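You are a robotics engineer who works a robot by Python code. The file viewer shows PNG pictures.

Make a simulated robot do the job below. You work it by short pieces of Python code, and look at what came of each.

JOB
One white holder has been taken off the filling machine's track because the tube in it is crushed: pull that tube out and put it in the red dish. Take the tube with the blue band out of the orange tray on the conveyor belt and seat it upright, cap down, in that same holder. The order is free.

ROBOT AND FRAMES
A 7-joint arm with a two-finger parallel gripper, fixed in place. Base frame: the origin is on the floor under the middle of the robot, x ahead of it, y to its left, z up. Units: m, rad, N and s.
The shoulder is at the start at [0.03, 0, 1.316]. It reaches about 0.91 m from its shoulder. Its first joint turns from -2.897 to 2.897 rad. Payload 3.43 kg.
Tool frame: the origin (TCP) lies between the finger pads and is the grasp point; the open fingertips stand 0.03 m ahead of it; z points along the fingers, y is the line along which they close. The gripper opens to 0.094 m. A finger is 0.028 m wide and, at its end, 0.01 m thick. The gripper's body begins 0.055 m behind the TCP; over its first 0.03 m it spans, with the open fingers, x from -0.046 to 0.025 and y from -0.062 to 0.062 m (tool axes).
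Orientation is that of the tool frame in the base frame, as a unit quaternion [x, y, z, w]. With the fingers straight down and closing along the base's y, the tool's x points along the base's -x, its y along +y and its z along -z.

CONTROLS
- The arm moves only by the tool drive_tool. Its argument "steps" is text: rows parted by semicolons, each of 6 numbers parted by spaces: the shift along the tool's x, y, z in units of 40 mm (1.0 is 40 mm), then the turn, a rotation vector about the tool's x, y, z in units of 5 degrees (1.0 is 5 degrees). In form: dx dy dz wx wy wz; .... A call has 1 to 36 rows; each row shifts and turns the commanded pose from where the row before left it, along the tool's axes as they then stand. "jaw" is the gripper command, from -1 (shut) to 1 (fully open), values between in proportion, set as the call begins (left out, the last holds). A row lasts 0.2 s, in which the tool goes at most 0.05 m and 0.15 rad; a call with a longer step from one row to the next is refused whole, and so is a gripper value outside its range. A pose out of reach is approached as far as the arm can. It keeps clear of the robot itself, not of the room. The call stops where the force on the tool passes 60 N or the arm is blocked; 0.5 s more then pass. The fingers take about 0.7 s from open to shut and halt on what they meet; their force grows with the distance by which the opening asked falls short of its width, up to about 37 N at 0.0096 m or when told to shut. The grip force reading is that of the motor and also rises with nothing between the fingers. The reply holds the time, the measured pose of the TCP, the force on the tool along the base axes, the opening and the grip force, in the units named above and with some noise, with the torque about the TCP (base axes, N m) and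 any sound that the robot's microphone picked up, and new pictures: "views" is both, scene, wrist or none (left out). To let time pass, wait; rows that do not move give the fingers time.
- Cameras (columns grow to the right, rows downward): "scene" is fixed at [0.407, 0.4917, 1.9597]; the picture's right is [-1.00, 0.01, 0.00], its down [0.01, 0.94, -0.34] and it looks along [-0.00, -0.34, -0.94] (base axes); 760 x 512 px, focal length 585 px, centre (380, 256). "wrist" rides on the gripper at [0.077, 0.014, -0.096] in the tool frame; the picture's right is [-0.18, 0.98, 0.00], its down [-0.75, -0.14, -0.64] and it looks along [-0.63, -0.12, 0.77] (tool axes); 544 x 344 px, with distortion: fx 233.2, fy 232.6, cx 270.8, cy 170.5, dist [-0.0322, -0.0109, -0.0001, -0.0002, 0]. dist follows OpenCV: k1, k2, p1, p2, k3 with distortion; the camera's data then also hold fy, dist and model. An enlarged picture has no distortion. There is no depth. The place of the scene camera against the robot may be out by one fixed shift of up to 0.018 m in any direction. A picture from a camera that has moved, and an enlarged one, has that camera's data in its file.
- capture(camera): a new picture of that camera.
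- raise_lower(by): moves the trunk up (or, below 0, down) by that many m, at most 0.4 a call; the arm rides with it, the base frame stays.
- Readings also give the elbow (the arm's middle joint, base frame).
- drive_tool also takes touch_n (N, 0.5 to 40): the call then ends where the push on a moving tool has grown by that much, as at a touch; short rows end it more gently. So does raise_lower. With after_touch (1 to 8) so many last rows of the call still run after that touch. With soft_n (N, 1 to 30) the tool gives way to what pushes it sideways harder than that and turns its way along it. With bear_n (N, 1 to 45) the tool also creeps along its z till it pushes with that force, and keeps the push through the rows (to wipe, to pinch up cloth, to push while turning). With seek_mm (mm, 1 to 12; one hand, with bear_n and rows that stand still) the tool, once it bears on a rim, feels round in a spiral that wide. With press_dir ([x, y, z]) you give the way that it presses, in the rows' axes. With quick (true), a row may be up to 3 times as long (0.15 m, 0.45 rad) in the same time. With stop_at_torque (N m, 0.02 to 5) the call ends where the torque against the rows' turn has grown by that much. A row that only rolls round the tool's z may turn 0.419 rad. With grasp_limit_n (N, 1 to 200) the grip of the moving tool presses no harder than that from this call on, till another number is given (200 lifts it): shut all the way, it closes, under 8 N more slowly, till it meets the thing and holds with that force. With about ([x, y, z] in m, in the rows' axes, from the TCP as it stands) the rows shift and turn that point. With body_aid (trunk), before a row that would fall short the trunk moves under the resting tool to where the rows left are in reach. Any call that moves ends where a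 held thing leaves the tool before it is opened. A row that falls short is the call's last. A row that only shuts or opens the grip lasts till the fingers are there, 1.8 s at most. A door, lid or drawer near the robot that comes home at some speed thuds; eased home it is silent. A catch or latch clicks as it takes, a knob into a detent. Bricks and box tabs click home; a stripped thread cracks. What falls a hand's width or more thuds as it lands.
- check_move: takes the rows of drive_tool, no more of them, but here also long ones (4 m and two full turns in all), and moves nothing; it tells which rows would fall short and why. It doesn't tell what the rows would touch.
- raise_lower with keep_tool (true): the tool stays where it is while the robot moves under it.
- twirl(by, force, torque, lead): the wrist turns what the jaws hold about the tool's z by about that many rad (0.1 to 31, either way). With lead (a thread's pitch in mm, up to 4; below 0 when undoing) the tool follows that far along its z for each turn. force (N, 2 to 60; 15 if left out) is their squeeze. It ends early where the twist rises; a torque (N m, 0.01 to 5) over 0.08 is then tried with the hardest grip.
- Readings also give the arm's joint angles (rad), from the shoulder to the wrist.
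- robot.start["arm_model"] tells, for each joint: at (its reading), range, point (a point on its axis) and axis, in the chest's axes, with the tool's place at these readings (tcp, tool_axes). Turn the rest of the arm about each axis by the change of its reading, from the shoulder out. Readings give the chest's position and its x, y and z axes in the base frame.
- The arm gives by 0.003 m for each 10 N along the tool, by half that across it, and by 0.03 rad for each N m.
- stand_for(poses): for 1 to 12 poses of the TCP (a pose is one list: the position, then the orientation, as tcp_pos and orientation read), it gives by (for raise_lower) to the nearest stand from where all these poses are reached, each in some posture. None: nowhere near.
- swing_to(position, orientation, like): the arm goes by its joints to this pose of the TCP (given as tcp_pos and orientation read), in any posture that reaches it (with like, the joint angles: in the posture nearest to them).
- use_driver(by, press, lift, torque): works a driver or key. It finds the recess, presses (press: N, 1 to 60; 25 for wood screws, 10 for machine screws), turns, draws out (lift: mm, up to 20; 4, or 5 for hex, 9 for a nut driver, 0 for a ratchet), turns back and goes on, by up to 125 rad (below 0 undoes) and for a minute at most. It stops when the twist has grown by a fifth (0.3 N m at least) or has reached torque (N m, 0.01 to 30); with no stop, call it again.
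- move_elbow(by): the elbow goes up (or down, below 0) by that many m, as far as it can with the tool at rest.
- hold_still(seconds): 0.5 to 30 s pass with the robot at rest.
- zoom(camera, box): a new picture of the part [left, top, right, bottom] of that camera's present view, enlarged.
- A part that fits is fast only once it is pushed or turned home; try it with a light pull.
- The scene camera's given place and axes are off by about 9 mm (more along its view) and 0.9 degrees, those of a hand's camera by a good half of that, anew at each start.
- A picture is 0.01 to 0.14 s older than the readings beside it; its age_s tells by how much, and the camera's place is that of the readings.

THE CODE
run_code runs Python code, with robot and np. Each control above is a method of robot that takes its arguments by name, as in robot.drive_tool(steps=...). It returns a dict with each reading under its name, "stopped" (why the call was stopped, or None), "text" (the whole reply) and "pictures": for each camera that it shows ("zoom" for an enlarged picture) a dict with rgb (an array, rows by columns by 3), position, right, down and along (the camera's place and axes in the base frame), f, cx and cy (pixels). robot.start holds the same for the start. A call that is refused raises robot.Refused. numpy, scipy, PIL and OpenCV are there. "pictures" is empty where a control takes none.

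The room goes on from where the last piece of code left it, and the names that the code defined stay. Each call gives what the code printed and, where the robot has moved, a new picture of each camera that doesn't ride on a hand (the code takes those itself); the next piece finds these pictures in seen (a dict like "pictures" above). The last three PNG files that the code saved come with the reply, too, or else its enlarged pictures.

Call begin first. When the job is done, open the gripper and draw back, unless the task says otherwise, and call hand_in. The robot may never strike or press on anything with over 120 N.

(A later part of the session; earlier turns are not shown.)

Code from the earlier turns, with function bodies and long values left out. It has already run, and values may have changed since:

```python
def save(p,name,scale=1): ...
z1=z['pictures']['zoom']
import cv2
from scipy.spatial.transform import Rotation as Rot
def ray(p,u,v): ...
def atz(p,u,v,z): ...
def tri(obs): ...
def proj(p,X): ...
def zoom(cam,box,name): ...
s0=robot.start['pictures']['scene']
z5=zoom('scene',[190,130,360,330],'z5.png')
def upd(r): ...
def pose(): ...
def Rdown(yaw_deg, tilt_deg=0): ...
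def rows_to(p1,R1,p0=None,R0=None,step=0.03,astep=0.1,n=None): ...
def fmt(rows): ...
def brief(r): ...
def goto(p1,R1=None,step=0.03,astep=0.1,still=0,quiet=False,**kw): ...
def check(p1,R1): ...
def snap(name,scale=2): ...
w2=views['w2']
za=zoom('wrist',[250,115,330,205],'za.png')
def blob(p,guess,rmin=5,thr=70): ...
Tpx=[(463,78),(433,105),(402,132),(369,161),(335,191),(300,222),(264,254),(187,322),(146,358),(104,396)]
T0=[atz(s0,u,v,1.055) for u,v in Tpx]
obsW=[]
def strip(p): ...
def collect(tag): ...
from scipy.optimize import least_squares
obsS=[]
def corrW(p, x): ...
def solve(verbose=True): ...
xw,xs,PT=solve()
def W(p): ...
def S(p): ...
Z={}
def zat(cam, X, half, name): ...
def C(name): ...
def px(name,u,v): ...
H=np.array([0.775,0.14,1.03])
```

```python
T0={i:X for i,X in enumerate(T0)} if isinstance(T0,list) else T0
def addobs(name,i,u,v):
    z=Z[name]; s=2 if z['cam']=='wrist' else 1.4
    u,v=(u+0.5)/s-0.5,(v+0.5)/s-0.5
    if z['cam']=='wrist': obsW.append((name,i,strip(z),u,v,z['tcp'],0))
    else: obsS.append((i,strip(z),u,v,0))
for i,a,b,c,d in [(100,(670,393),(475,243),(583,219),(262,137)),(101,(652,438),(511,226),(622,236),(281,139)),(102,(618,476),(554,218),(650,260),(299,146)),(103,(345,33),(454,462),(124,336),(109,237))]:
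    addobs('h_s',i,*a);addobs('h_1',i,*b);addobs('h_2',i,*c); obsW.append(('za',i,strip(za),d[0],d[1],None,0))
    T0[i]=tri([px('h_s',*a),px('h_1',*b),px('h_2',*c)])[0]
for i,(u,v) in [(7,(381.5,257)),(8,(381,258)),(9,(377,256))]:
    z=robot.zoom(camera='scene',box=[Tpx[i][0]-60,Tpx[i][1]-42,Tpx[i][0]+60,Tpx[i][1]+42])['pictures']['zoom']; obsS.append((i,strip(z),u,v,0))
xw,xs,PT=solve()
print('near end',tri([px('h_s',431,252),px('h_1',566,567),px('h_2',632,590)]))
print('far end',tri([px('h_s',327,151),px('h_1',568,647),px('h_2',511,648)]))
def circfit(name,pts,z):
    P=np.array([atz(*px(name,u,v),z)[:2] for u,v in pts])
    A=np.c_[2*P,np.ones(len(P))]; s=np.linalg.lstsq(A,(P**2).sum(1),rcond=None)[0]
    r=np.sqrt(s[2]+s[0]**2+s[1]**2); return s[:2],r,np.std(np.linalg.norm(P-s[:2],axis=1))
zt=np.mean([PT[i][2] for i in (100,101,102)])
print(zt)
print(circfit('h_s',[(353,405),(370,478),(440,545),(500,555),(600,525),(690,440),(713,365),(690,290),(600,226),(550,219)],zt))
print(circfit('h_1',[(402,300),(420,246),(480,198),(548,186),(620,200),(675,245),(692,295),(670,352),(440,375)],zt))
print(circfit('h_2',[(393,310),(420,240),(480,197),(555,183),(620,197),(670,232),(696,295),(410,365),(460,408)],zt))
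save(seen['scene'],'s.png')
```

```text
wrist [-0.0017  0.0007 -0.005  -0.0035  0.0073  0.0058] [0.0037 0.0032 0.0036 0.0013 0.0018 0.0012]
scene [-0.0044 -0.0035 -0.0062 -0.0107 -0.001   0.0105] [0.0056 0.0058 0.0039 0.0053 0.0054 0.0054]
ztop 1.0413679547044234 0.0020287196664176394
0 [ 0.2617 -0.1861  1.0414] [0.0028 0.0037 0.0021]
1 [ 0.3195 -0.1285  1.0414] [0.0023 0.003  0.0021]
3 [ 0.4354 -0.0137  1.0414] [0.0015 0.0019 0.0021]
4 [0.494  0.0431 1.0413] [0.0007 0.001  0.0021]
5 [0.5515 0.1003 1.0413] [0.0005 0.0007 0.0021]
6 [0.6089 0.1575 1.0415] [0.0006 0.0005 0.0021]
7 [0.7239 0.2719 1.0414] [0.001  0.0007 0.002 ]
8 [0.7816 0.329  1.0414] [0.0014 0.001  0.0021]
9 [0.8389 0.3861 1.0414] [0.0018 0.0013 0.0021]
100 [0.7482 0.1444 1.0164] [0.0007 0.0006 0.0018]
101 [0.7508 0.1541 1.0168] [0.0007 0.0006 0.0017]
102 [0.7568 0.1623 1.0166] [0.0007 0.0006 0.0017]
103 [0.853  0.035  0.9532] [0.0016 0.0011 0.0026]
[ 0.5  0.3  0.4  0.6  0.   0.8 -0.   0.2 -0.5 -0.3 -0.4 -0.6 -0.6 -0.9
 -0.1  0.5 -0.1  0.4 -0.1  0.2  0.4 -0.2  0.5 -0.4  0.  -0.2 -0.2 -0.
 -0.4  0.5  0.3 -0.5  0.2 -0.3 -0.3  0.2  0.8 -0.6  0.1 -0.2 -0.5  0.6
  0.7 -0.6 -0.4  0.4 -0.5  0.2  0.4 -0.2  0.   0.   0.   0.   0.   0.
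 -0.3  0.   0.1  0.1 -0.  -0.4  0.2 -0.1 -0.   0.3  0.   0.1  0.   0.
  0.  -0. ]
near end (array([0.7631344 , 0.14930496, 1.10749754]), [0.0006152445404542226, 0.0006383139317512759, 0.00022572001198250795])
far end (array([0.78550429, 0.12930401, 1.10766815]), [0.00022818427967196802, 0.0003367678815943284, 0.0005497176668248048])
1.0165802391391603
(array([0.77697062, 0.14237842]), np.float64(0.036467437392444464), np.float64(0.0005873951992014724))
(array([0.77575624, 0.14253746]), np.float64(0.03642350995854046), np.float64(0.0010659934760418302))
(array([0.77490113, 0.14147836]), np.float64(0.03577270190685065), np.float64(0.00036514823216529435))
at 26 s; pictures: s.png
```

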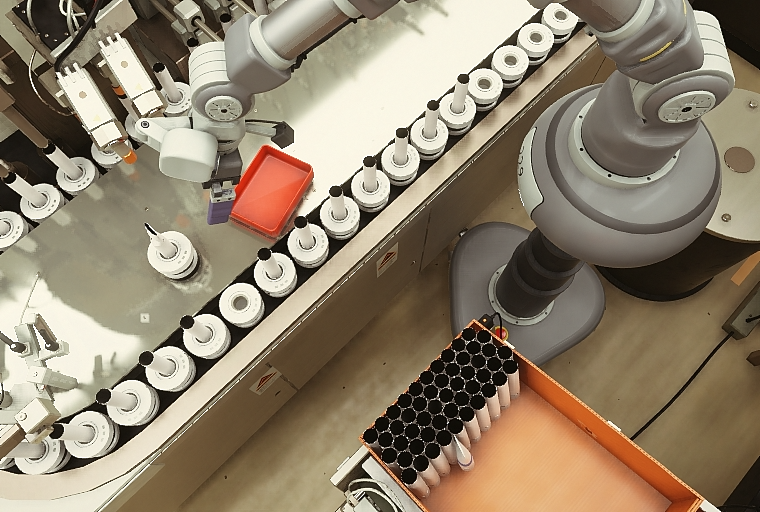

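```python
for a,b in [((355,38),(312,219)),((250,193),(469,258)),((378,260),(492,142)),((478,93),(314,98))]:
    print(tri([(S(z5),*a),(W(w2),b[0]/2,b[1]/2)]))
for a in [(355,38),(250,193),(378,260),(478,93)]: print(atz(S(z5),*a,0.985))
print('nozzle tips',tri([(S(s0),130,158),px('h_1',387,480)]))
Hc=np.array([0.776,0.142])
Rg=Rdown(30,-55); print(Rg.as_matrix().round(3))
zt_=Rg.apply([0,0,1])
Pg=np.r_[Hc,1.055]-0.012*zt_
print(Pg)
check(Pg-0.08*zt_,Rg); check(Pg,Rg); check(Pg+[0,0,0.08],Rg)
for th in (20,25,30,35):
    for psi in (-10,11,30):
        R=Rdown(psi,-th); t=R.apply([0,0,1])
        ps=[list(np.r_[Hc,z]-0.015*t)+list(R.as_quat()) for z in (1.085,1.16)]
        print(th,psi,robot.stand_for(poses=ps)['text'])
```

```text
(array([ 0.62757096, -0.06759423,  1.00880977]), [2.9254688848424223e-05, 2.925468884838662e-05])
(array([0.69267294, 0.0531516 , 1.00459714]), [0.0012816509716262617, 0.001281650971626228])
(array([0.60257906, 0.09664375, 0.98779817]), [0.002773103233900798, 0.0027731032339006556])
(array([0.53253301, 0.00136983, 1.05376345]), [0.00043099381045655285, 0.00043099381045666224])
[ 0.63287951 -0.08165679  0.985     ]
[0.69925234 0.0429588  0.985     ]
[0.60581006 0.09437289 0.985     ]
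[ 0.54087573 -0.03587306  0.985     ]
nozzle tips (array([ 1.01303478, -0.18687161,  0.73230814]), [0.012127934124812436, 0.012127934124812351])
[[-0.497 -0.5    0.709]
 [-0.287  0.866  0.41 ]
 [-0.819  0.    -0.574]]
[0.76748712 0.13708509 1.06188292]
every row is in reach
every row is in reach
every row is in reach
20 -10 by: None
20 11 by: None
20 30 by: None
25 -10 by: None
25 11 by: 0.0
25 30 by: None
30 -10 by: 0.0
30 11 by: 0.0
30 30 by: 0.0
35 -10 by: 0.0
35 11 by: 0.0
35 30 by: 0.0
at 26 s; pictures: scene
```

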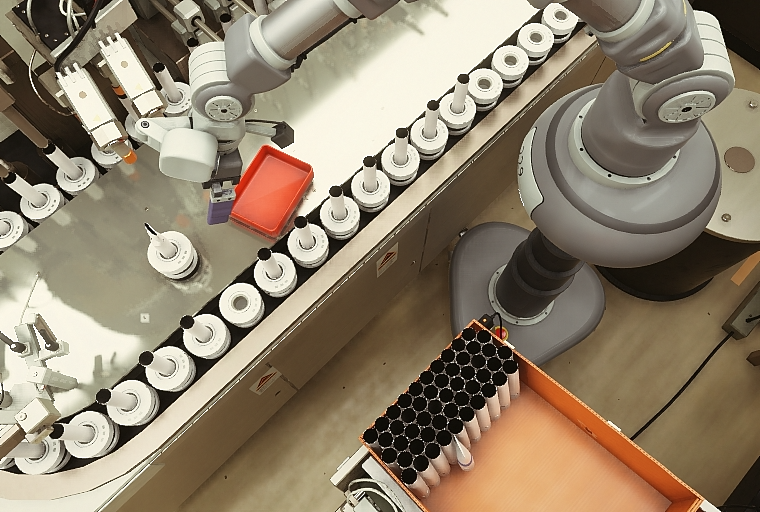

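```python
goto([0.57,0.0,1.20],Rdown(45,0),astep=0.13,still=3)
D0=np.array([0.62,0.005,0.98])
zat('wrist',D0,110,'d_1')
goto([0.60,0.16,1.20],Rdown(-50,-10),astep=0.13,still=3)
zat('wrist',D0,110,'d_2')
```

```text
{'stopped': None, 't': 27.7, 'tcp_pos': [0.5696, -0.0005, 1.2015], 'orientation': [-0.379, 0.925, 0.004, 0.0], 'contact_force': [0.3, 0.1, -0.3], 'moment': [-0.01, -0.01, 0.02], 'width': 0.0939, 'grip_force': 0.1} {}
{'stopped': None, 't': 31.1, 'tcp_pos': [0.5995, 0.1609, 1.199], 'orientation': [0.42, 0.903, -0.039, 0.08], 'contact_force': [-1.1, 0.5, 0.1], 'moment': [0.01, -0.02, 0.0], 'width': 0.0939, 'grip_force': 0.1} {}
at 31 s; pictures: scene, d_1.png, d_2.png
```

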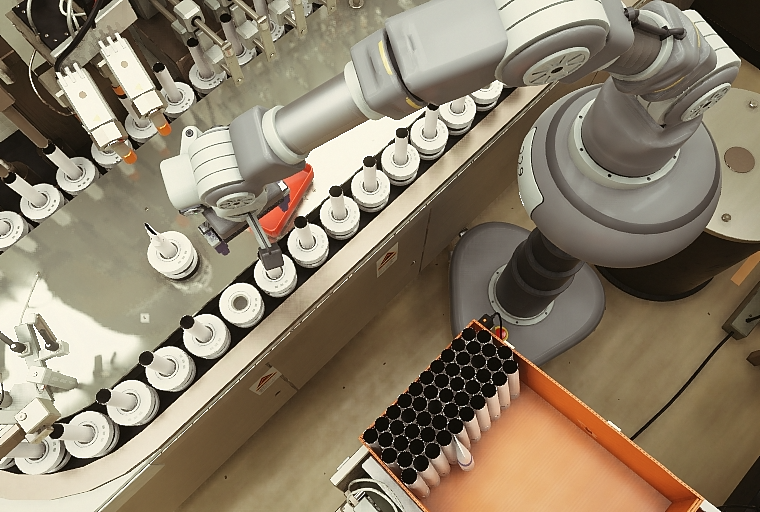

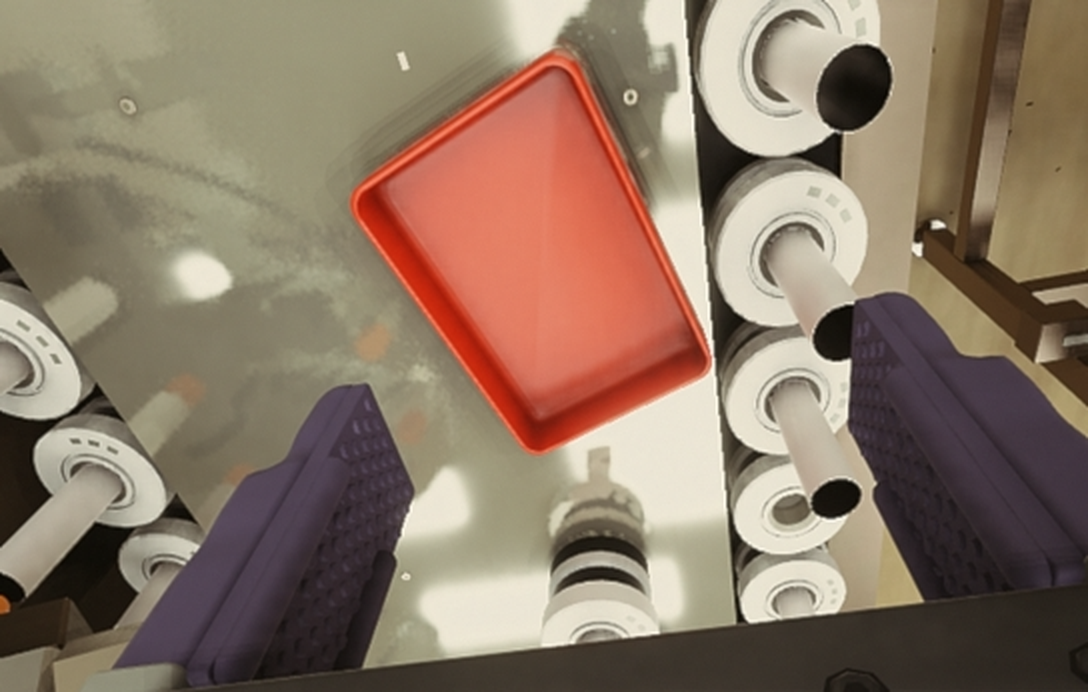

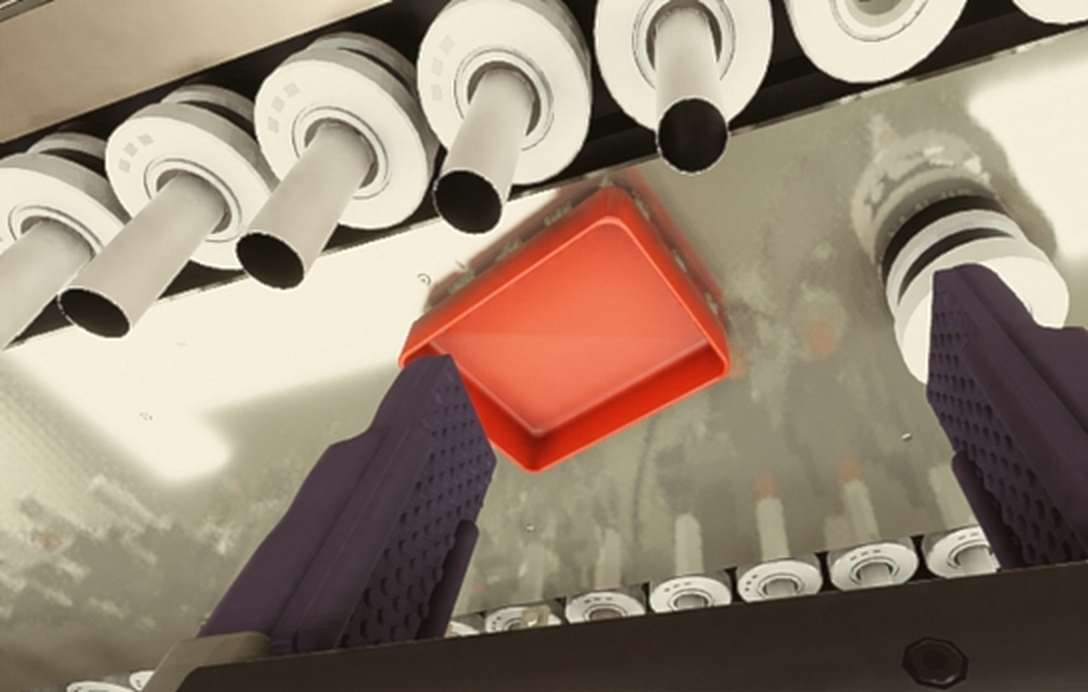

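```python
DC=[]
for a,b,c in [((353,203),(533,472),(355,38)),((537,454),(729,368),(250,193)),((709,368),(612,219),(378,260)),((565,55),(399,359),(478,93))]:
    X,e=tri([px('d_1',*a),px('d_2',*b),(S(z5),*c)]); DC.append(X); print(X.round(4),np.round(e,4))
DC=np.array(DC); print(DC.mean(0),[np.linalg.norm(DC[i]-DC[i-1]) for i in range(4)], np.degrees(np.arctan2(*(DC[1]+DC[2]-DC[0]-DC[3])[[1,0]])))
print('screw',tri([px('d_1',630,97),px('d_2',424,279),(S(z5),481,155)]))
print('screw',tri([px('d_1',127,105),px('d_2',529,527)]))
for i,a,b in [(4,(854,87),(270,259)),(6,(835,498),(693,134))]:
    addobs('d_1',i,*a);addobs('d_2',i,*b)
addobs('d_2',5,468,201); addobs('d_2',3,95,312); addobs('d_1',103,406,576); addobs('d_2',103,907,436)
xw,xs,PT=solve()
goto([0.66,0.10,1.20],Rdown(30,-30),astep=0.13)
goto(Pg-0.08*zt_+[0,0,0.02],Rg,astep=0.1,step=0.02,still=3)
zat('wrist',np.r_[Hc,1.05],110,'g_1')
zat('scene',[0.70,0.12,1.08],100,'g_s')
```

```text
[ 0.6353 -0.0821  0.9838] [0.0006 0.0016 0.0022]
[0.6992 0.0454 0.9858] [0.0006 0.0017 0.0019]
[0.6087 0.0913 0.982 ] [0.0013 0.0016 0.0027]
[ 0.5429 -0.0366  0.9805] [0.0008 0.0015 0.0021]
[0.62151948 0.00446651 0.98302502] [np.float64(0.1030750612407426), np.float64(0.1426085487191034), np.float64(0.10152904939488926), np.float64(0.14388271275851805)] 63.08819574323414
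screw (array([ 0.54242047, -0.00432395,  0.94833096]), [0.0003975067905847826, 0.0005504976798872713, 0.0009073325408411292])
screw (array([ 0.66735866, -0.18235684,  0.94637845]), [0.0004646673793296197, 0.000464667379329529])
wrist [-0.0008  0.0002 -0.0041 -0.0035  0.0079  0.0051] [0.0028 0.0024 0.0023 0.0009 0.0014 0.001 ]
scene [-0.0012 -0.0055 -0.0085 -0.0092  0.0013  0.0119] [0.0045 0.0045 0.0025 0.0043 0.0045 0.0037]
ztop 1.0410656674926588 0.0016340834736763834
0 [ 0.2632 -0.1878  1.0411] [0.0019 0.0025 0.0018]
1 [ 0.3208 -0.1299  1.0411] [0.0015 0.002  0.0018]
3 [ 0.4364 -0.0147  1.041 ] [0.0008 0.0012 0.0018]
4 [0.4936 0.0425 1.0409] [0.0004 0.0005 0.0017]
5 [0.5515 0.1    1.0411] [0.0004 0.0005 0.0017]
6 [0.6093 0.1572 1.0411] [0.0004 0.0004 0.0016]
7 [0.7238 0.2719 1.0412] [0.0008 0.0006 0.0017]
8 [0.7812 0.3291 1.0411] [0.001  0.0008 0.0018]
9 [0.8383 0.3863 1.0411] [0.0013 0.001  0.0018]
100 [0.7485 0.1444 1.0162] [0.0007 0.0005 0.0016]
101 [0.751  0.1541 1.0167] [0.0007 0.0005 0.0016]
102 [0.757  0.1623 1.0165] [0.0007 0.0005 0.0016]
103 [0.8553 0.0334 0.9501] [0.0012 0.0008 0.002 ]
[ 0.1  0.3  0.1  0.6 -0.2  1.  -0.1  0.5 -0.5 -0.1 -0.4 -0.4 -0.4 -0.7
 -0.2  0.6 -0.2  0.6 -0.2 -0.1  0.3 -0.4  0.2 -0.6  0.4 -0.5  0.1  0.1
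 -0.6  0.7  0.4 -0.5  0.3 -0.2 -0.5  0.3  0.9 -0.6  0.3 -0.1 -0.7  0.7
  0.7 -0.6  0.1 -0.1 -1.4 -0.2  0.1 -0.3 -0.   0.3 -0.  -0.1  0.4 -0.1
  0.2 -0.2  0.3 -0.6 -0.1 -0.1  1.3  0.3 -0.1  0.3 -0.   0.  -0.   0.
 -0.1 -0.1 -0.3  0.2  0.3  0.1  0.2 -0.3  0.3 -0.1 -0.3  0.1 -0.2  0.1
 -0.  -0.  -0.  -0. ]
{'stopped': None, 't': 34.1, 'tcp_pos': [0.6599, 0.1003, 1.1998], 'orientation': [-0.251, 0.933, 0.066, 0.25], 'contact_force': [-0.2, 0.3, -0.1], 'moment': [0.0, 0.01, 0.02], 'width': 0.0939, 'grip_force': 0.0} {}
{'stopped': None, 't': 35.9, 'tcp_pos': [0.7129, 0.1035, 1.1288], 'orientation': [-0.23, 0.856, 0.123, 0.446], 'contact_force': [-0.7, 1.2, -0.2], 'moment': [-0.02, -0.04, -0.03], 'width': 0.0939, 'grip_force': 0.0} {}
at 36 s; pictures: scene, g_1.png, g_s.png
```

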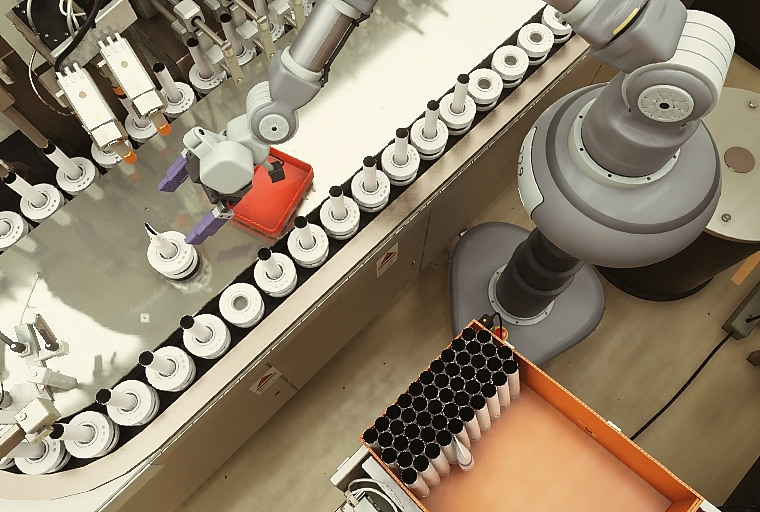

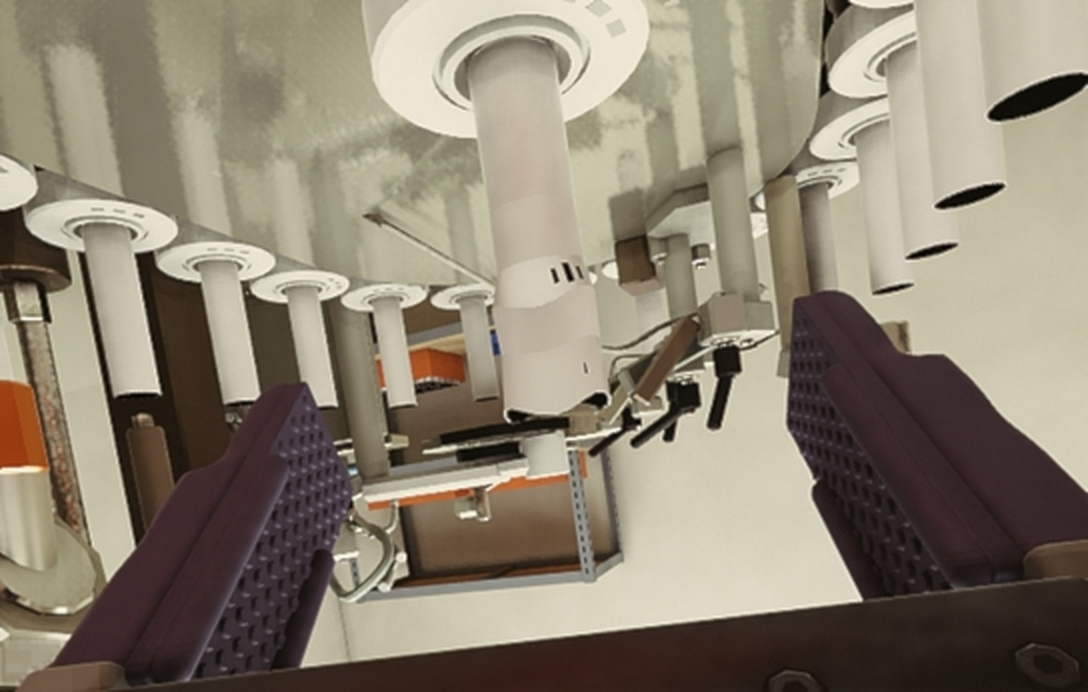

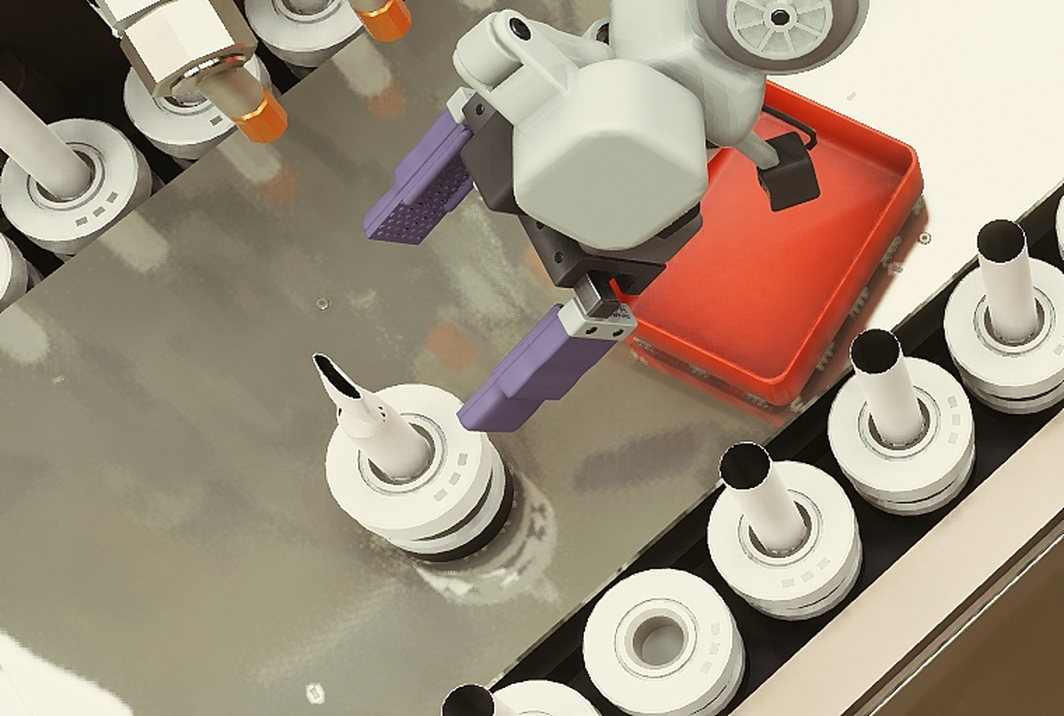

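```python
def toolpt(X):
    p,R=pose(); return R.inv().apply(np.asarray(X)-p)
for z in (1.03,1.06): print(z,proj(C('g_1'),np.r_[Hc,z])*2)
Pg=np.r_[Hc,1.049]-0.012*zt_
goto(Pg-0.04*zt_+[0,0,0.004],Rg,step=0.015,touch_n=6)
goto(Pg,Rg,step=0.01,touch_n=6)
goto(Pg,Rg,still=3)
print(toolpt(np.r_[Hc,1.049]))
zat('wrist',np.r_[Hc,1.06],110,'g_2')
zat('scene',[0.74,0.13,1.05],70,'g_s2')
for z in (1.03,1.06): print(z,proj(C('g_2'),np.r_[Hc,z])*2)
```

```text
1.03 [531.93706362 115.48978451]
1.06 [548.72730663 230.32802974]
{'stopped': None, 't': 38.6, 'tcp_pos': [0.7383, 0.1224, 1.0821], 'orientation': [-0.229, 0.859, 0.117, 0.444], 'contact_force': [0.1, 0.5, -0.1], 'moment': [0.0, -0.01, 0.01], 'width': 0.0939, 'grip_force': 0.0} {}
{'stopped': None, 't': 40.8, 'tcp_pos': [0.7675, 0.1349, 1.0557], 'orientation': [-0.232, 0.856, 0.122, 0.446], 'contact_force': [-0.3, 0.5, 0.4], 'moment': [0.05, -0.01, 0.0], 'width': 0.0939, 'grip_force': 0.0} {}
{'stopped': None, 't': 41.7, 'tcp_pos': [0.7666, 0.1389, 1.0559], 'orientation': [-0.227, 0.856, 0.12, 0.448], 'contact_force': [0.3, -0.4, -0.7], 'moment': [0.0, 0.01, -0.05], 'width': 0.0939, 'grip_force': 0.1} {}
[ 0.00014463 -0.00198986  0.01189956]
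1.03 [518.41906928 183.58098207]
1.06 [542.95920255 347.95567722]
at 42 s; pictures: scene, g_2.png, g_s2.png
```

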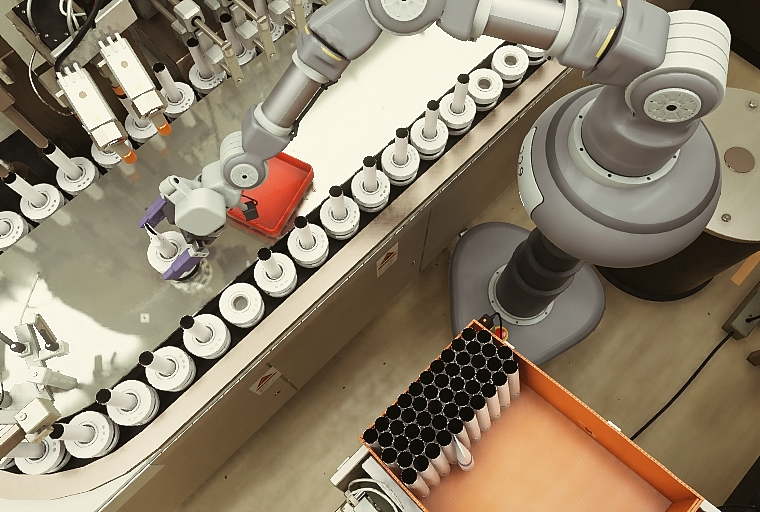

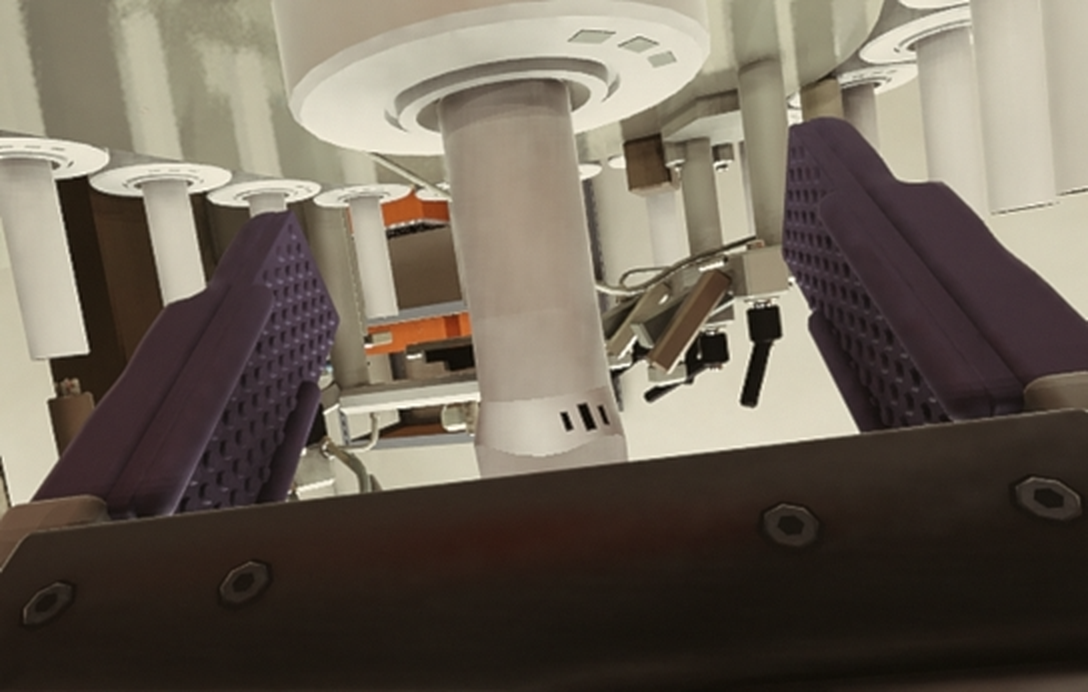

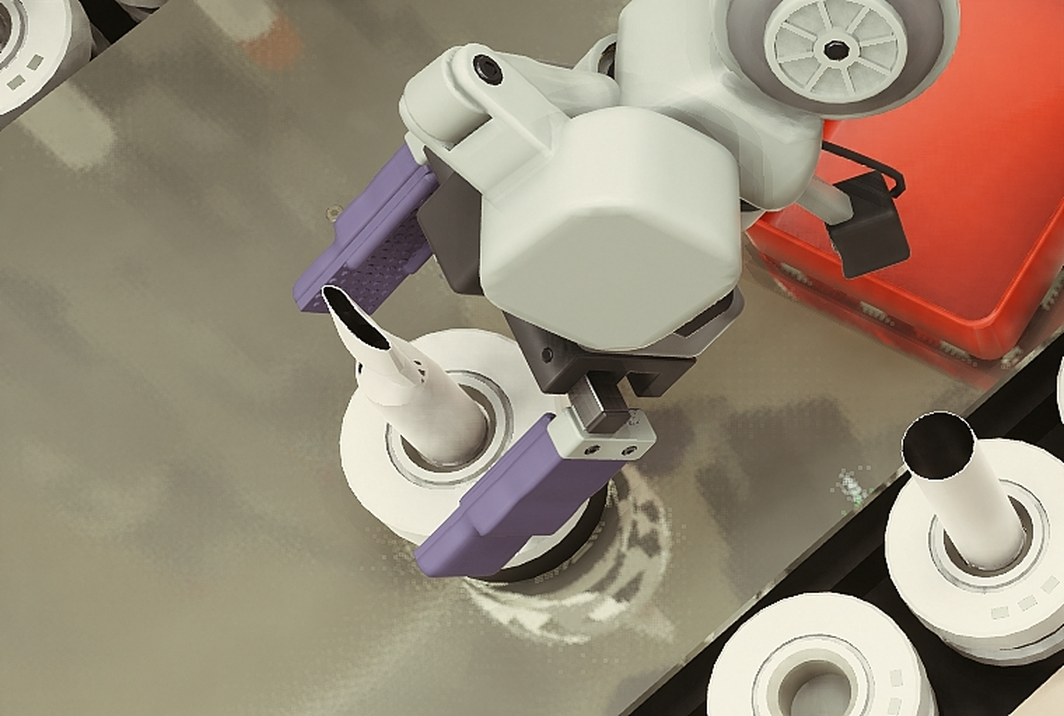

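```python
p,R=pose()
for t in [(0.014,-0.047,0.03),(-0.014,-0.047,0.03),(0.014,0.047,0.03),(-0.014,0.047,0.03)]:
    print(t,proj(C('g_2'),p+R.apply(t))*2+0.5)
def attool(name,u,v,axis,val):
    o,d=ray(*px(name,u,v)); p,R=Z[name]['tcp']; o=R.inv().apply(o-p); d=R.inv().apply(d)
    return o+d*(val-o[axis])/d[axis]
for (u,v),y in [((291,212),-0.047),((340,320),-0.047),((790,127),0.047),((783,255),0.047)]:
    print(attool('g_2',u,v,1,y).round(4),attool('g_2',u,v,2,0.03).round(4))
```

```text
(0.014, -0.047, 0.03) [297.11157046 214.43067278]
(-0.014, -0.047, 0.03) [345.82064187 326.88172898]
(0.014, 0.047, 0.03) [786.30798353 129.95240614]
(-0.014, 0.047, 0.03) [779.13859016 261.230437  ]
[ 0.0157 -0.047   0.0279] [ 0.0147 -0.048   0.03  ]
[-0.0111 -0.047   0.0286] [-0.012  -0.0476  0.03  ]
[0.0154 0.047  0.0279] [0.0144 0.0476 0.03  ]
[-0.0111  0.047   0.0277] [-0.0126  0.0477  0.03  ]
at 42 s; pictures: none, as the robot has not moved
```

```python
def rel(d=(0,0,0),w=(0,0,0),n=1,still=2,frame='tool',quiet=False,**kw):
    p,R=pose(); d=np.array(d,float); w=np.array(w,float)
    if frame=='base': p1=p+d; R1=Rot.from_rotvec(np.radians(w))*R
    else: p1=p+R.apply(d); R1=R*Rot.from_rotvec(np.radians(w))
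    rows=rows_to(p1,R1,n=n)+[[0]*6]*still
    r=upd(robot.drive_tool(steps=fmt(rows),**kw))
    if not quiet: brief(r); 
    return r
def hold(s=1.0):
    r=upd(robot.hold_still(seconds=s)); print({k:r.get(k) for k in ['tcp_pos','orientation','contact_force','mean force','moment','width','grip_force']}); return r
rel((0,-0.0028,0),still=3)
hold(2)
r=upd(robot.drive_tool(steps=fmt([[0]*6]*8),jaw=-1,grasp_limit_n=15)); print(r['text'])
hold(2)
zat('wrist',np.r_[Hc,1.06],110,'g_3')
zat('scene',[0.76,0.14,1.04],50,'g_s3')
```

```text
{'stopped': None, 't': 42.6, 'tcp_pos': [0.7692, 0.1355, 1.0551], 'orientation': [-0.227, 0.857, 0.12, 0.447], 'contact_force': [0.1, -0.8, 0.5], 'moment': [0.03, -0.01, 0.01], 'width': 0.0939, 'grip_force': 0.0} {}
{'tcp_pos': [0.7692, 0.1356, 1.0551], 'orientation': [-0.227, 0.856, 0.12, 0.448], 'contact_force': [0.5, -0.4, 0.1], 'mean force': [0.12, 0.15, 0.08], 'moment': [-0.01, -0.02, -0.01], 'width': 0.0939, 'grip_force': 0.0}
t: 50.0
tcp_pos: [0.7689, 0.1353, 1.0547]
orientation: [-0.227, 0.856, 0.118, 0.448]
contact_force: [0.7, -0.2, -0.1]
mean force: [-0.1, -0.03, -0.16]
moment: [-0.04, 0.01, -0.01]
width: 0.0256
grip_force: 13.2
joint angles: [0.276, 1.325, 0.658, 1.257, -0.321, -0.126, -0.531]
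elbow: [0.3825, -0.0751, 1.3751]
joints allow a turn about the tool's z of: [5.934, -4.887]
trunk travel left (down, up): [-0.325, 0.265]
chest position: [-0.0001, -0.0007, 1.3138]
chest axes: [[1.0, 0.0, -0.0003], [0.0, 1.0, 0.0], [0.0003, 0.0, 1.0]]
{'tcp_pos': [0.7689, 0.1353, 1.0547], 'orientation': [-0.227, 0.856, 0.118, 0.448], 'contact_force': [0.4, -0.1, 0.4], 'mean force': [0.09, 0.05, 0.09], 'moment': [-0.01, -0.02, -0.01], 'width': 0.0256, 'grip_force': 12.9}
at 52 s; pictures: scene, g_3.png, g_s3.png
```

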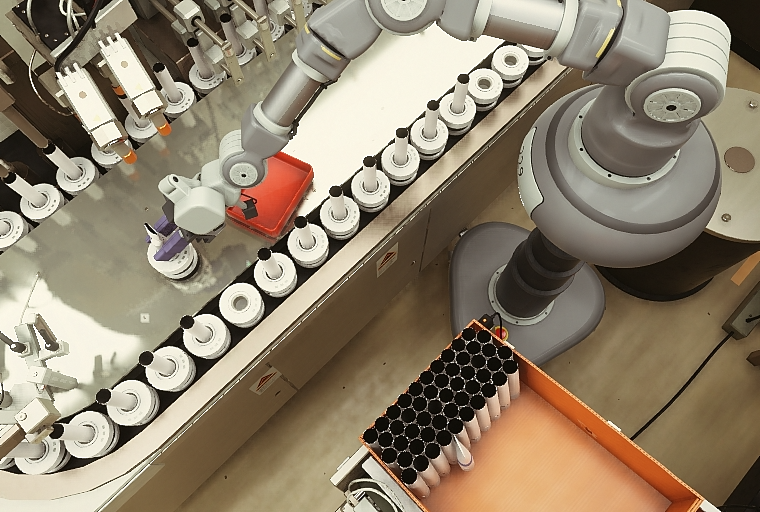

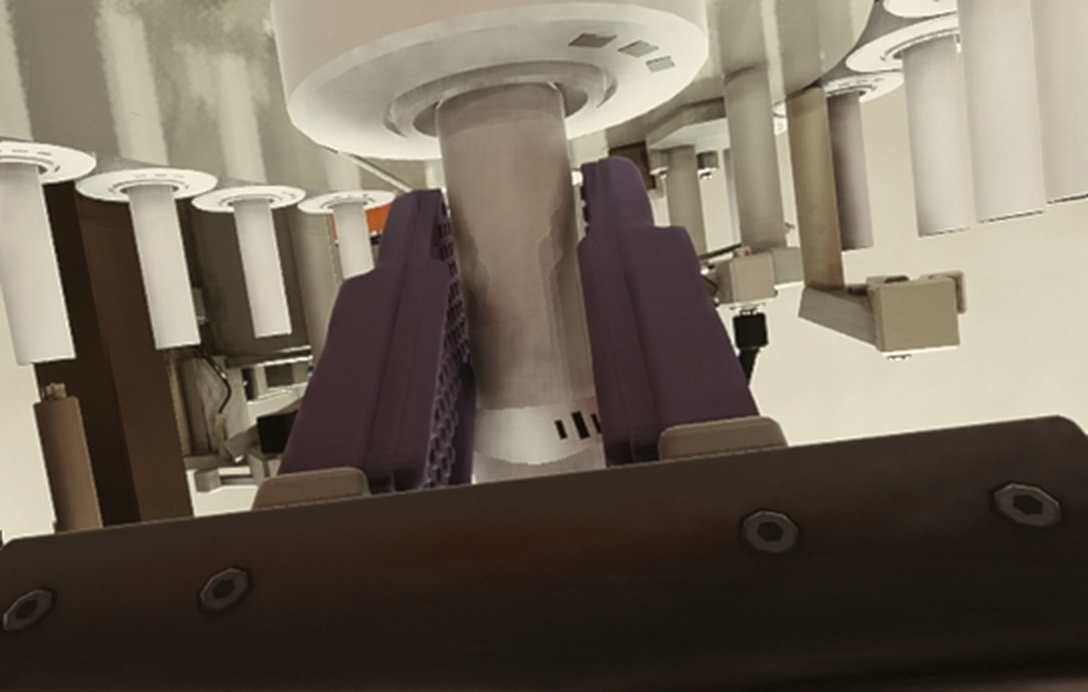

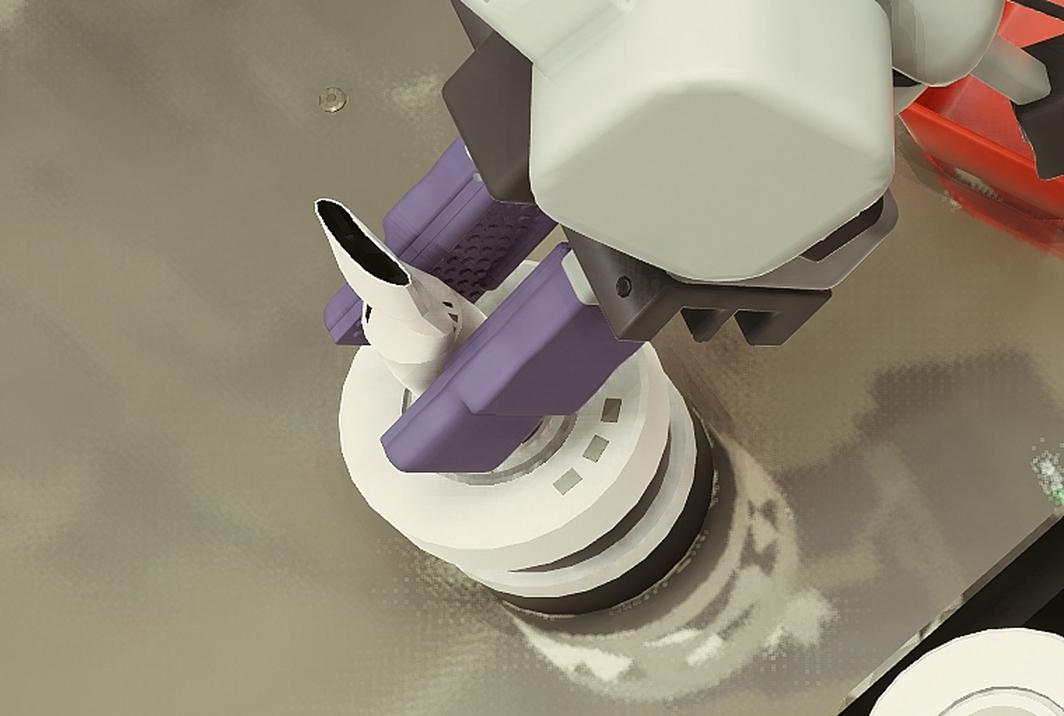

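```python
Pgrasp,Rgrasp=pose()
r=rel((0,0,0.008),frame='base',n=4,still=4); print(r.get('mean force'))
hold(2)
zat('wrist',np.r_[Hc,1.06],110,'g_4')
zat('scene',[0.76,0.14,1.04],50,'g_s4')
```

```text
{'stopped': None, 't': 53.7, 'tcp_pos': [0.7677, 0.1353, 1.0634], 'orientation': [-0.227, 0.856, 0.118, 0.448], 'contact_force': [0.2, 0.6, -0.1], 'moment': [0.01, 0.02, 0.0], 'width': 0.0256, 'grip_force': 13.4} {}
[-0.04, 0.21, 0.27]
{'tcp_pos': [0.7677, 0.1354, 1.0634], 'orientation': [-0.227, 0.856, 0.118, 0.448], 'contact_force': [-0.2, -1.1, -0.3], 'mean force': [-0.13, 0.21, -0.01], 'moment': [0.0, 0.0, 0.02], 'width': 0.0256, 'grip_force': 13.4}
at 56 s; pictures: scene, g_4.png, g_s4.png
```

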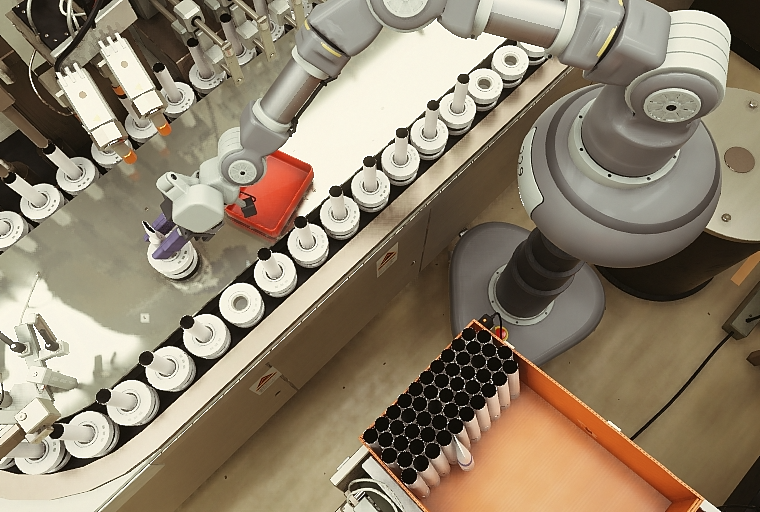

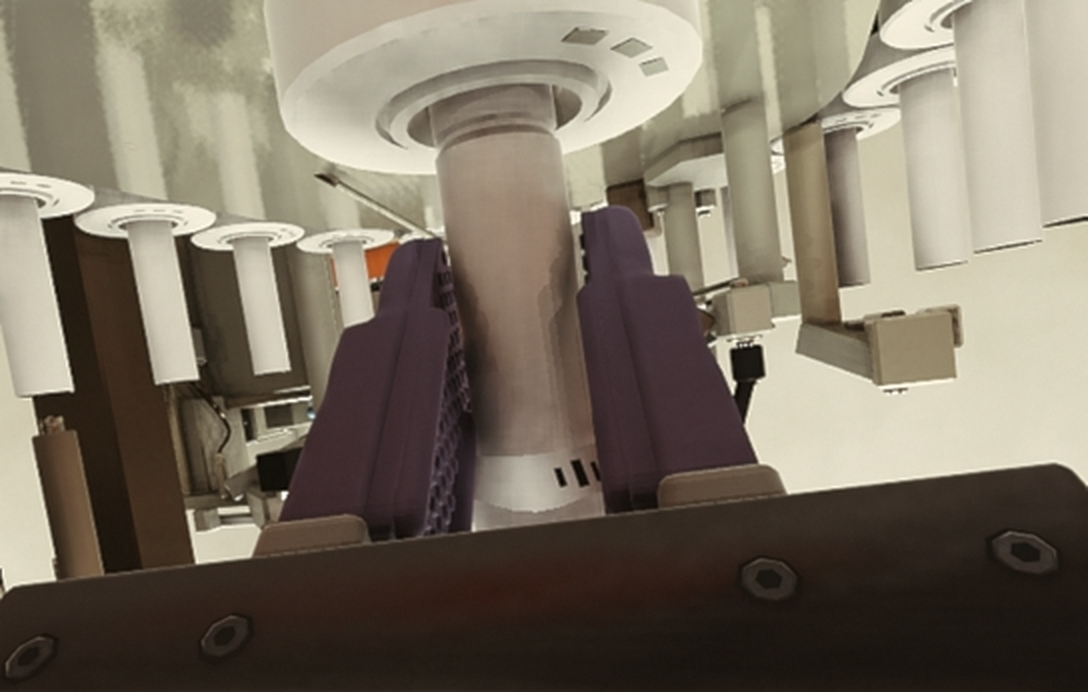

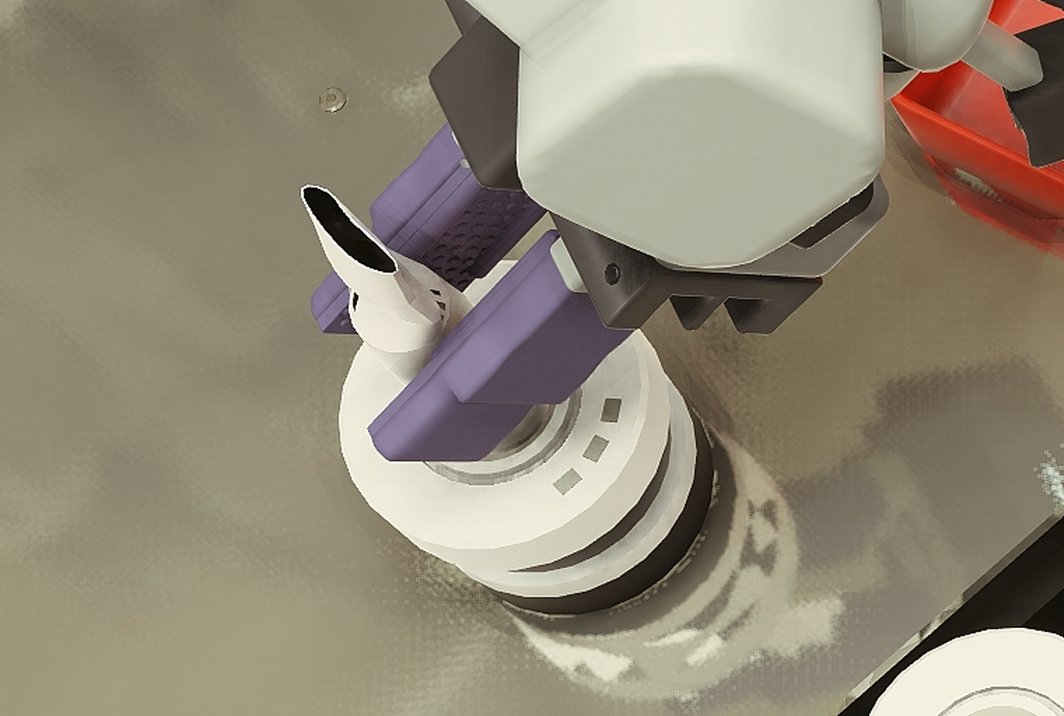

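```python
r=rel((0.0005,0,0.022),frame='base',n=8,still=3); print(r.get('mean force'))
zat('wrist',np.r_[Hc,1.06],110,'g_5')
r=rel((0,0,0.035),frame='base',n=7,still=3); print(r.get('mean force'))
zat('wrist',np.r_[Hc,1.06],110,'g_6')
zat('scene',[0.76,0.14,1.04],50,'g_s6')
```

```text
{'stopped': None, 't': 58.0, 'tcp_pos': [0.7693, 0.1356, 1.0831], 'orientation': [-0.227, 0.856, 0.118, 0.448], 'contact_force': [0.1, -0.3, 0.8], 'moment': [0.01, 0.02, -0.02], 'width': 0.0256, 'grip_force': 13.8} {}
[0.14, -0.35, -0.16]
{'stopped': None, 't': 60.1, 'tcp_pos': [0.7686, 0.137, 1.1206], 'orientation': [-0.227, 0.856, 0.118, 0.448], 'contact_force': [0.5, 0.7, -0.1], 'moment': [-0.01, -0.01, -0.01], 'width': 0.0256, 'grip_force': 13.9} {}
[-0.39, 0.03, -0.13]
at 60 s; pictures: scene, g_5.png, g_6.png, g_s6.png
```

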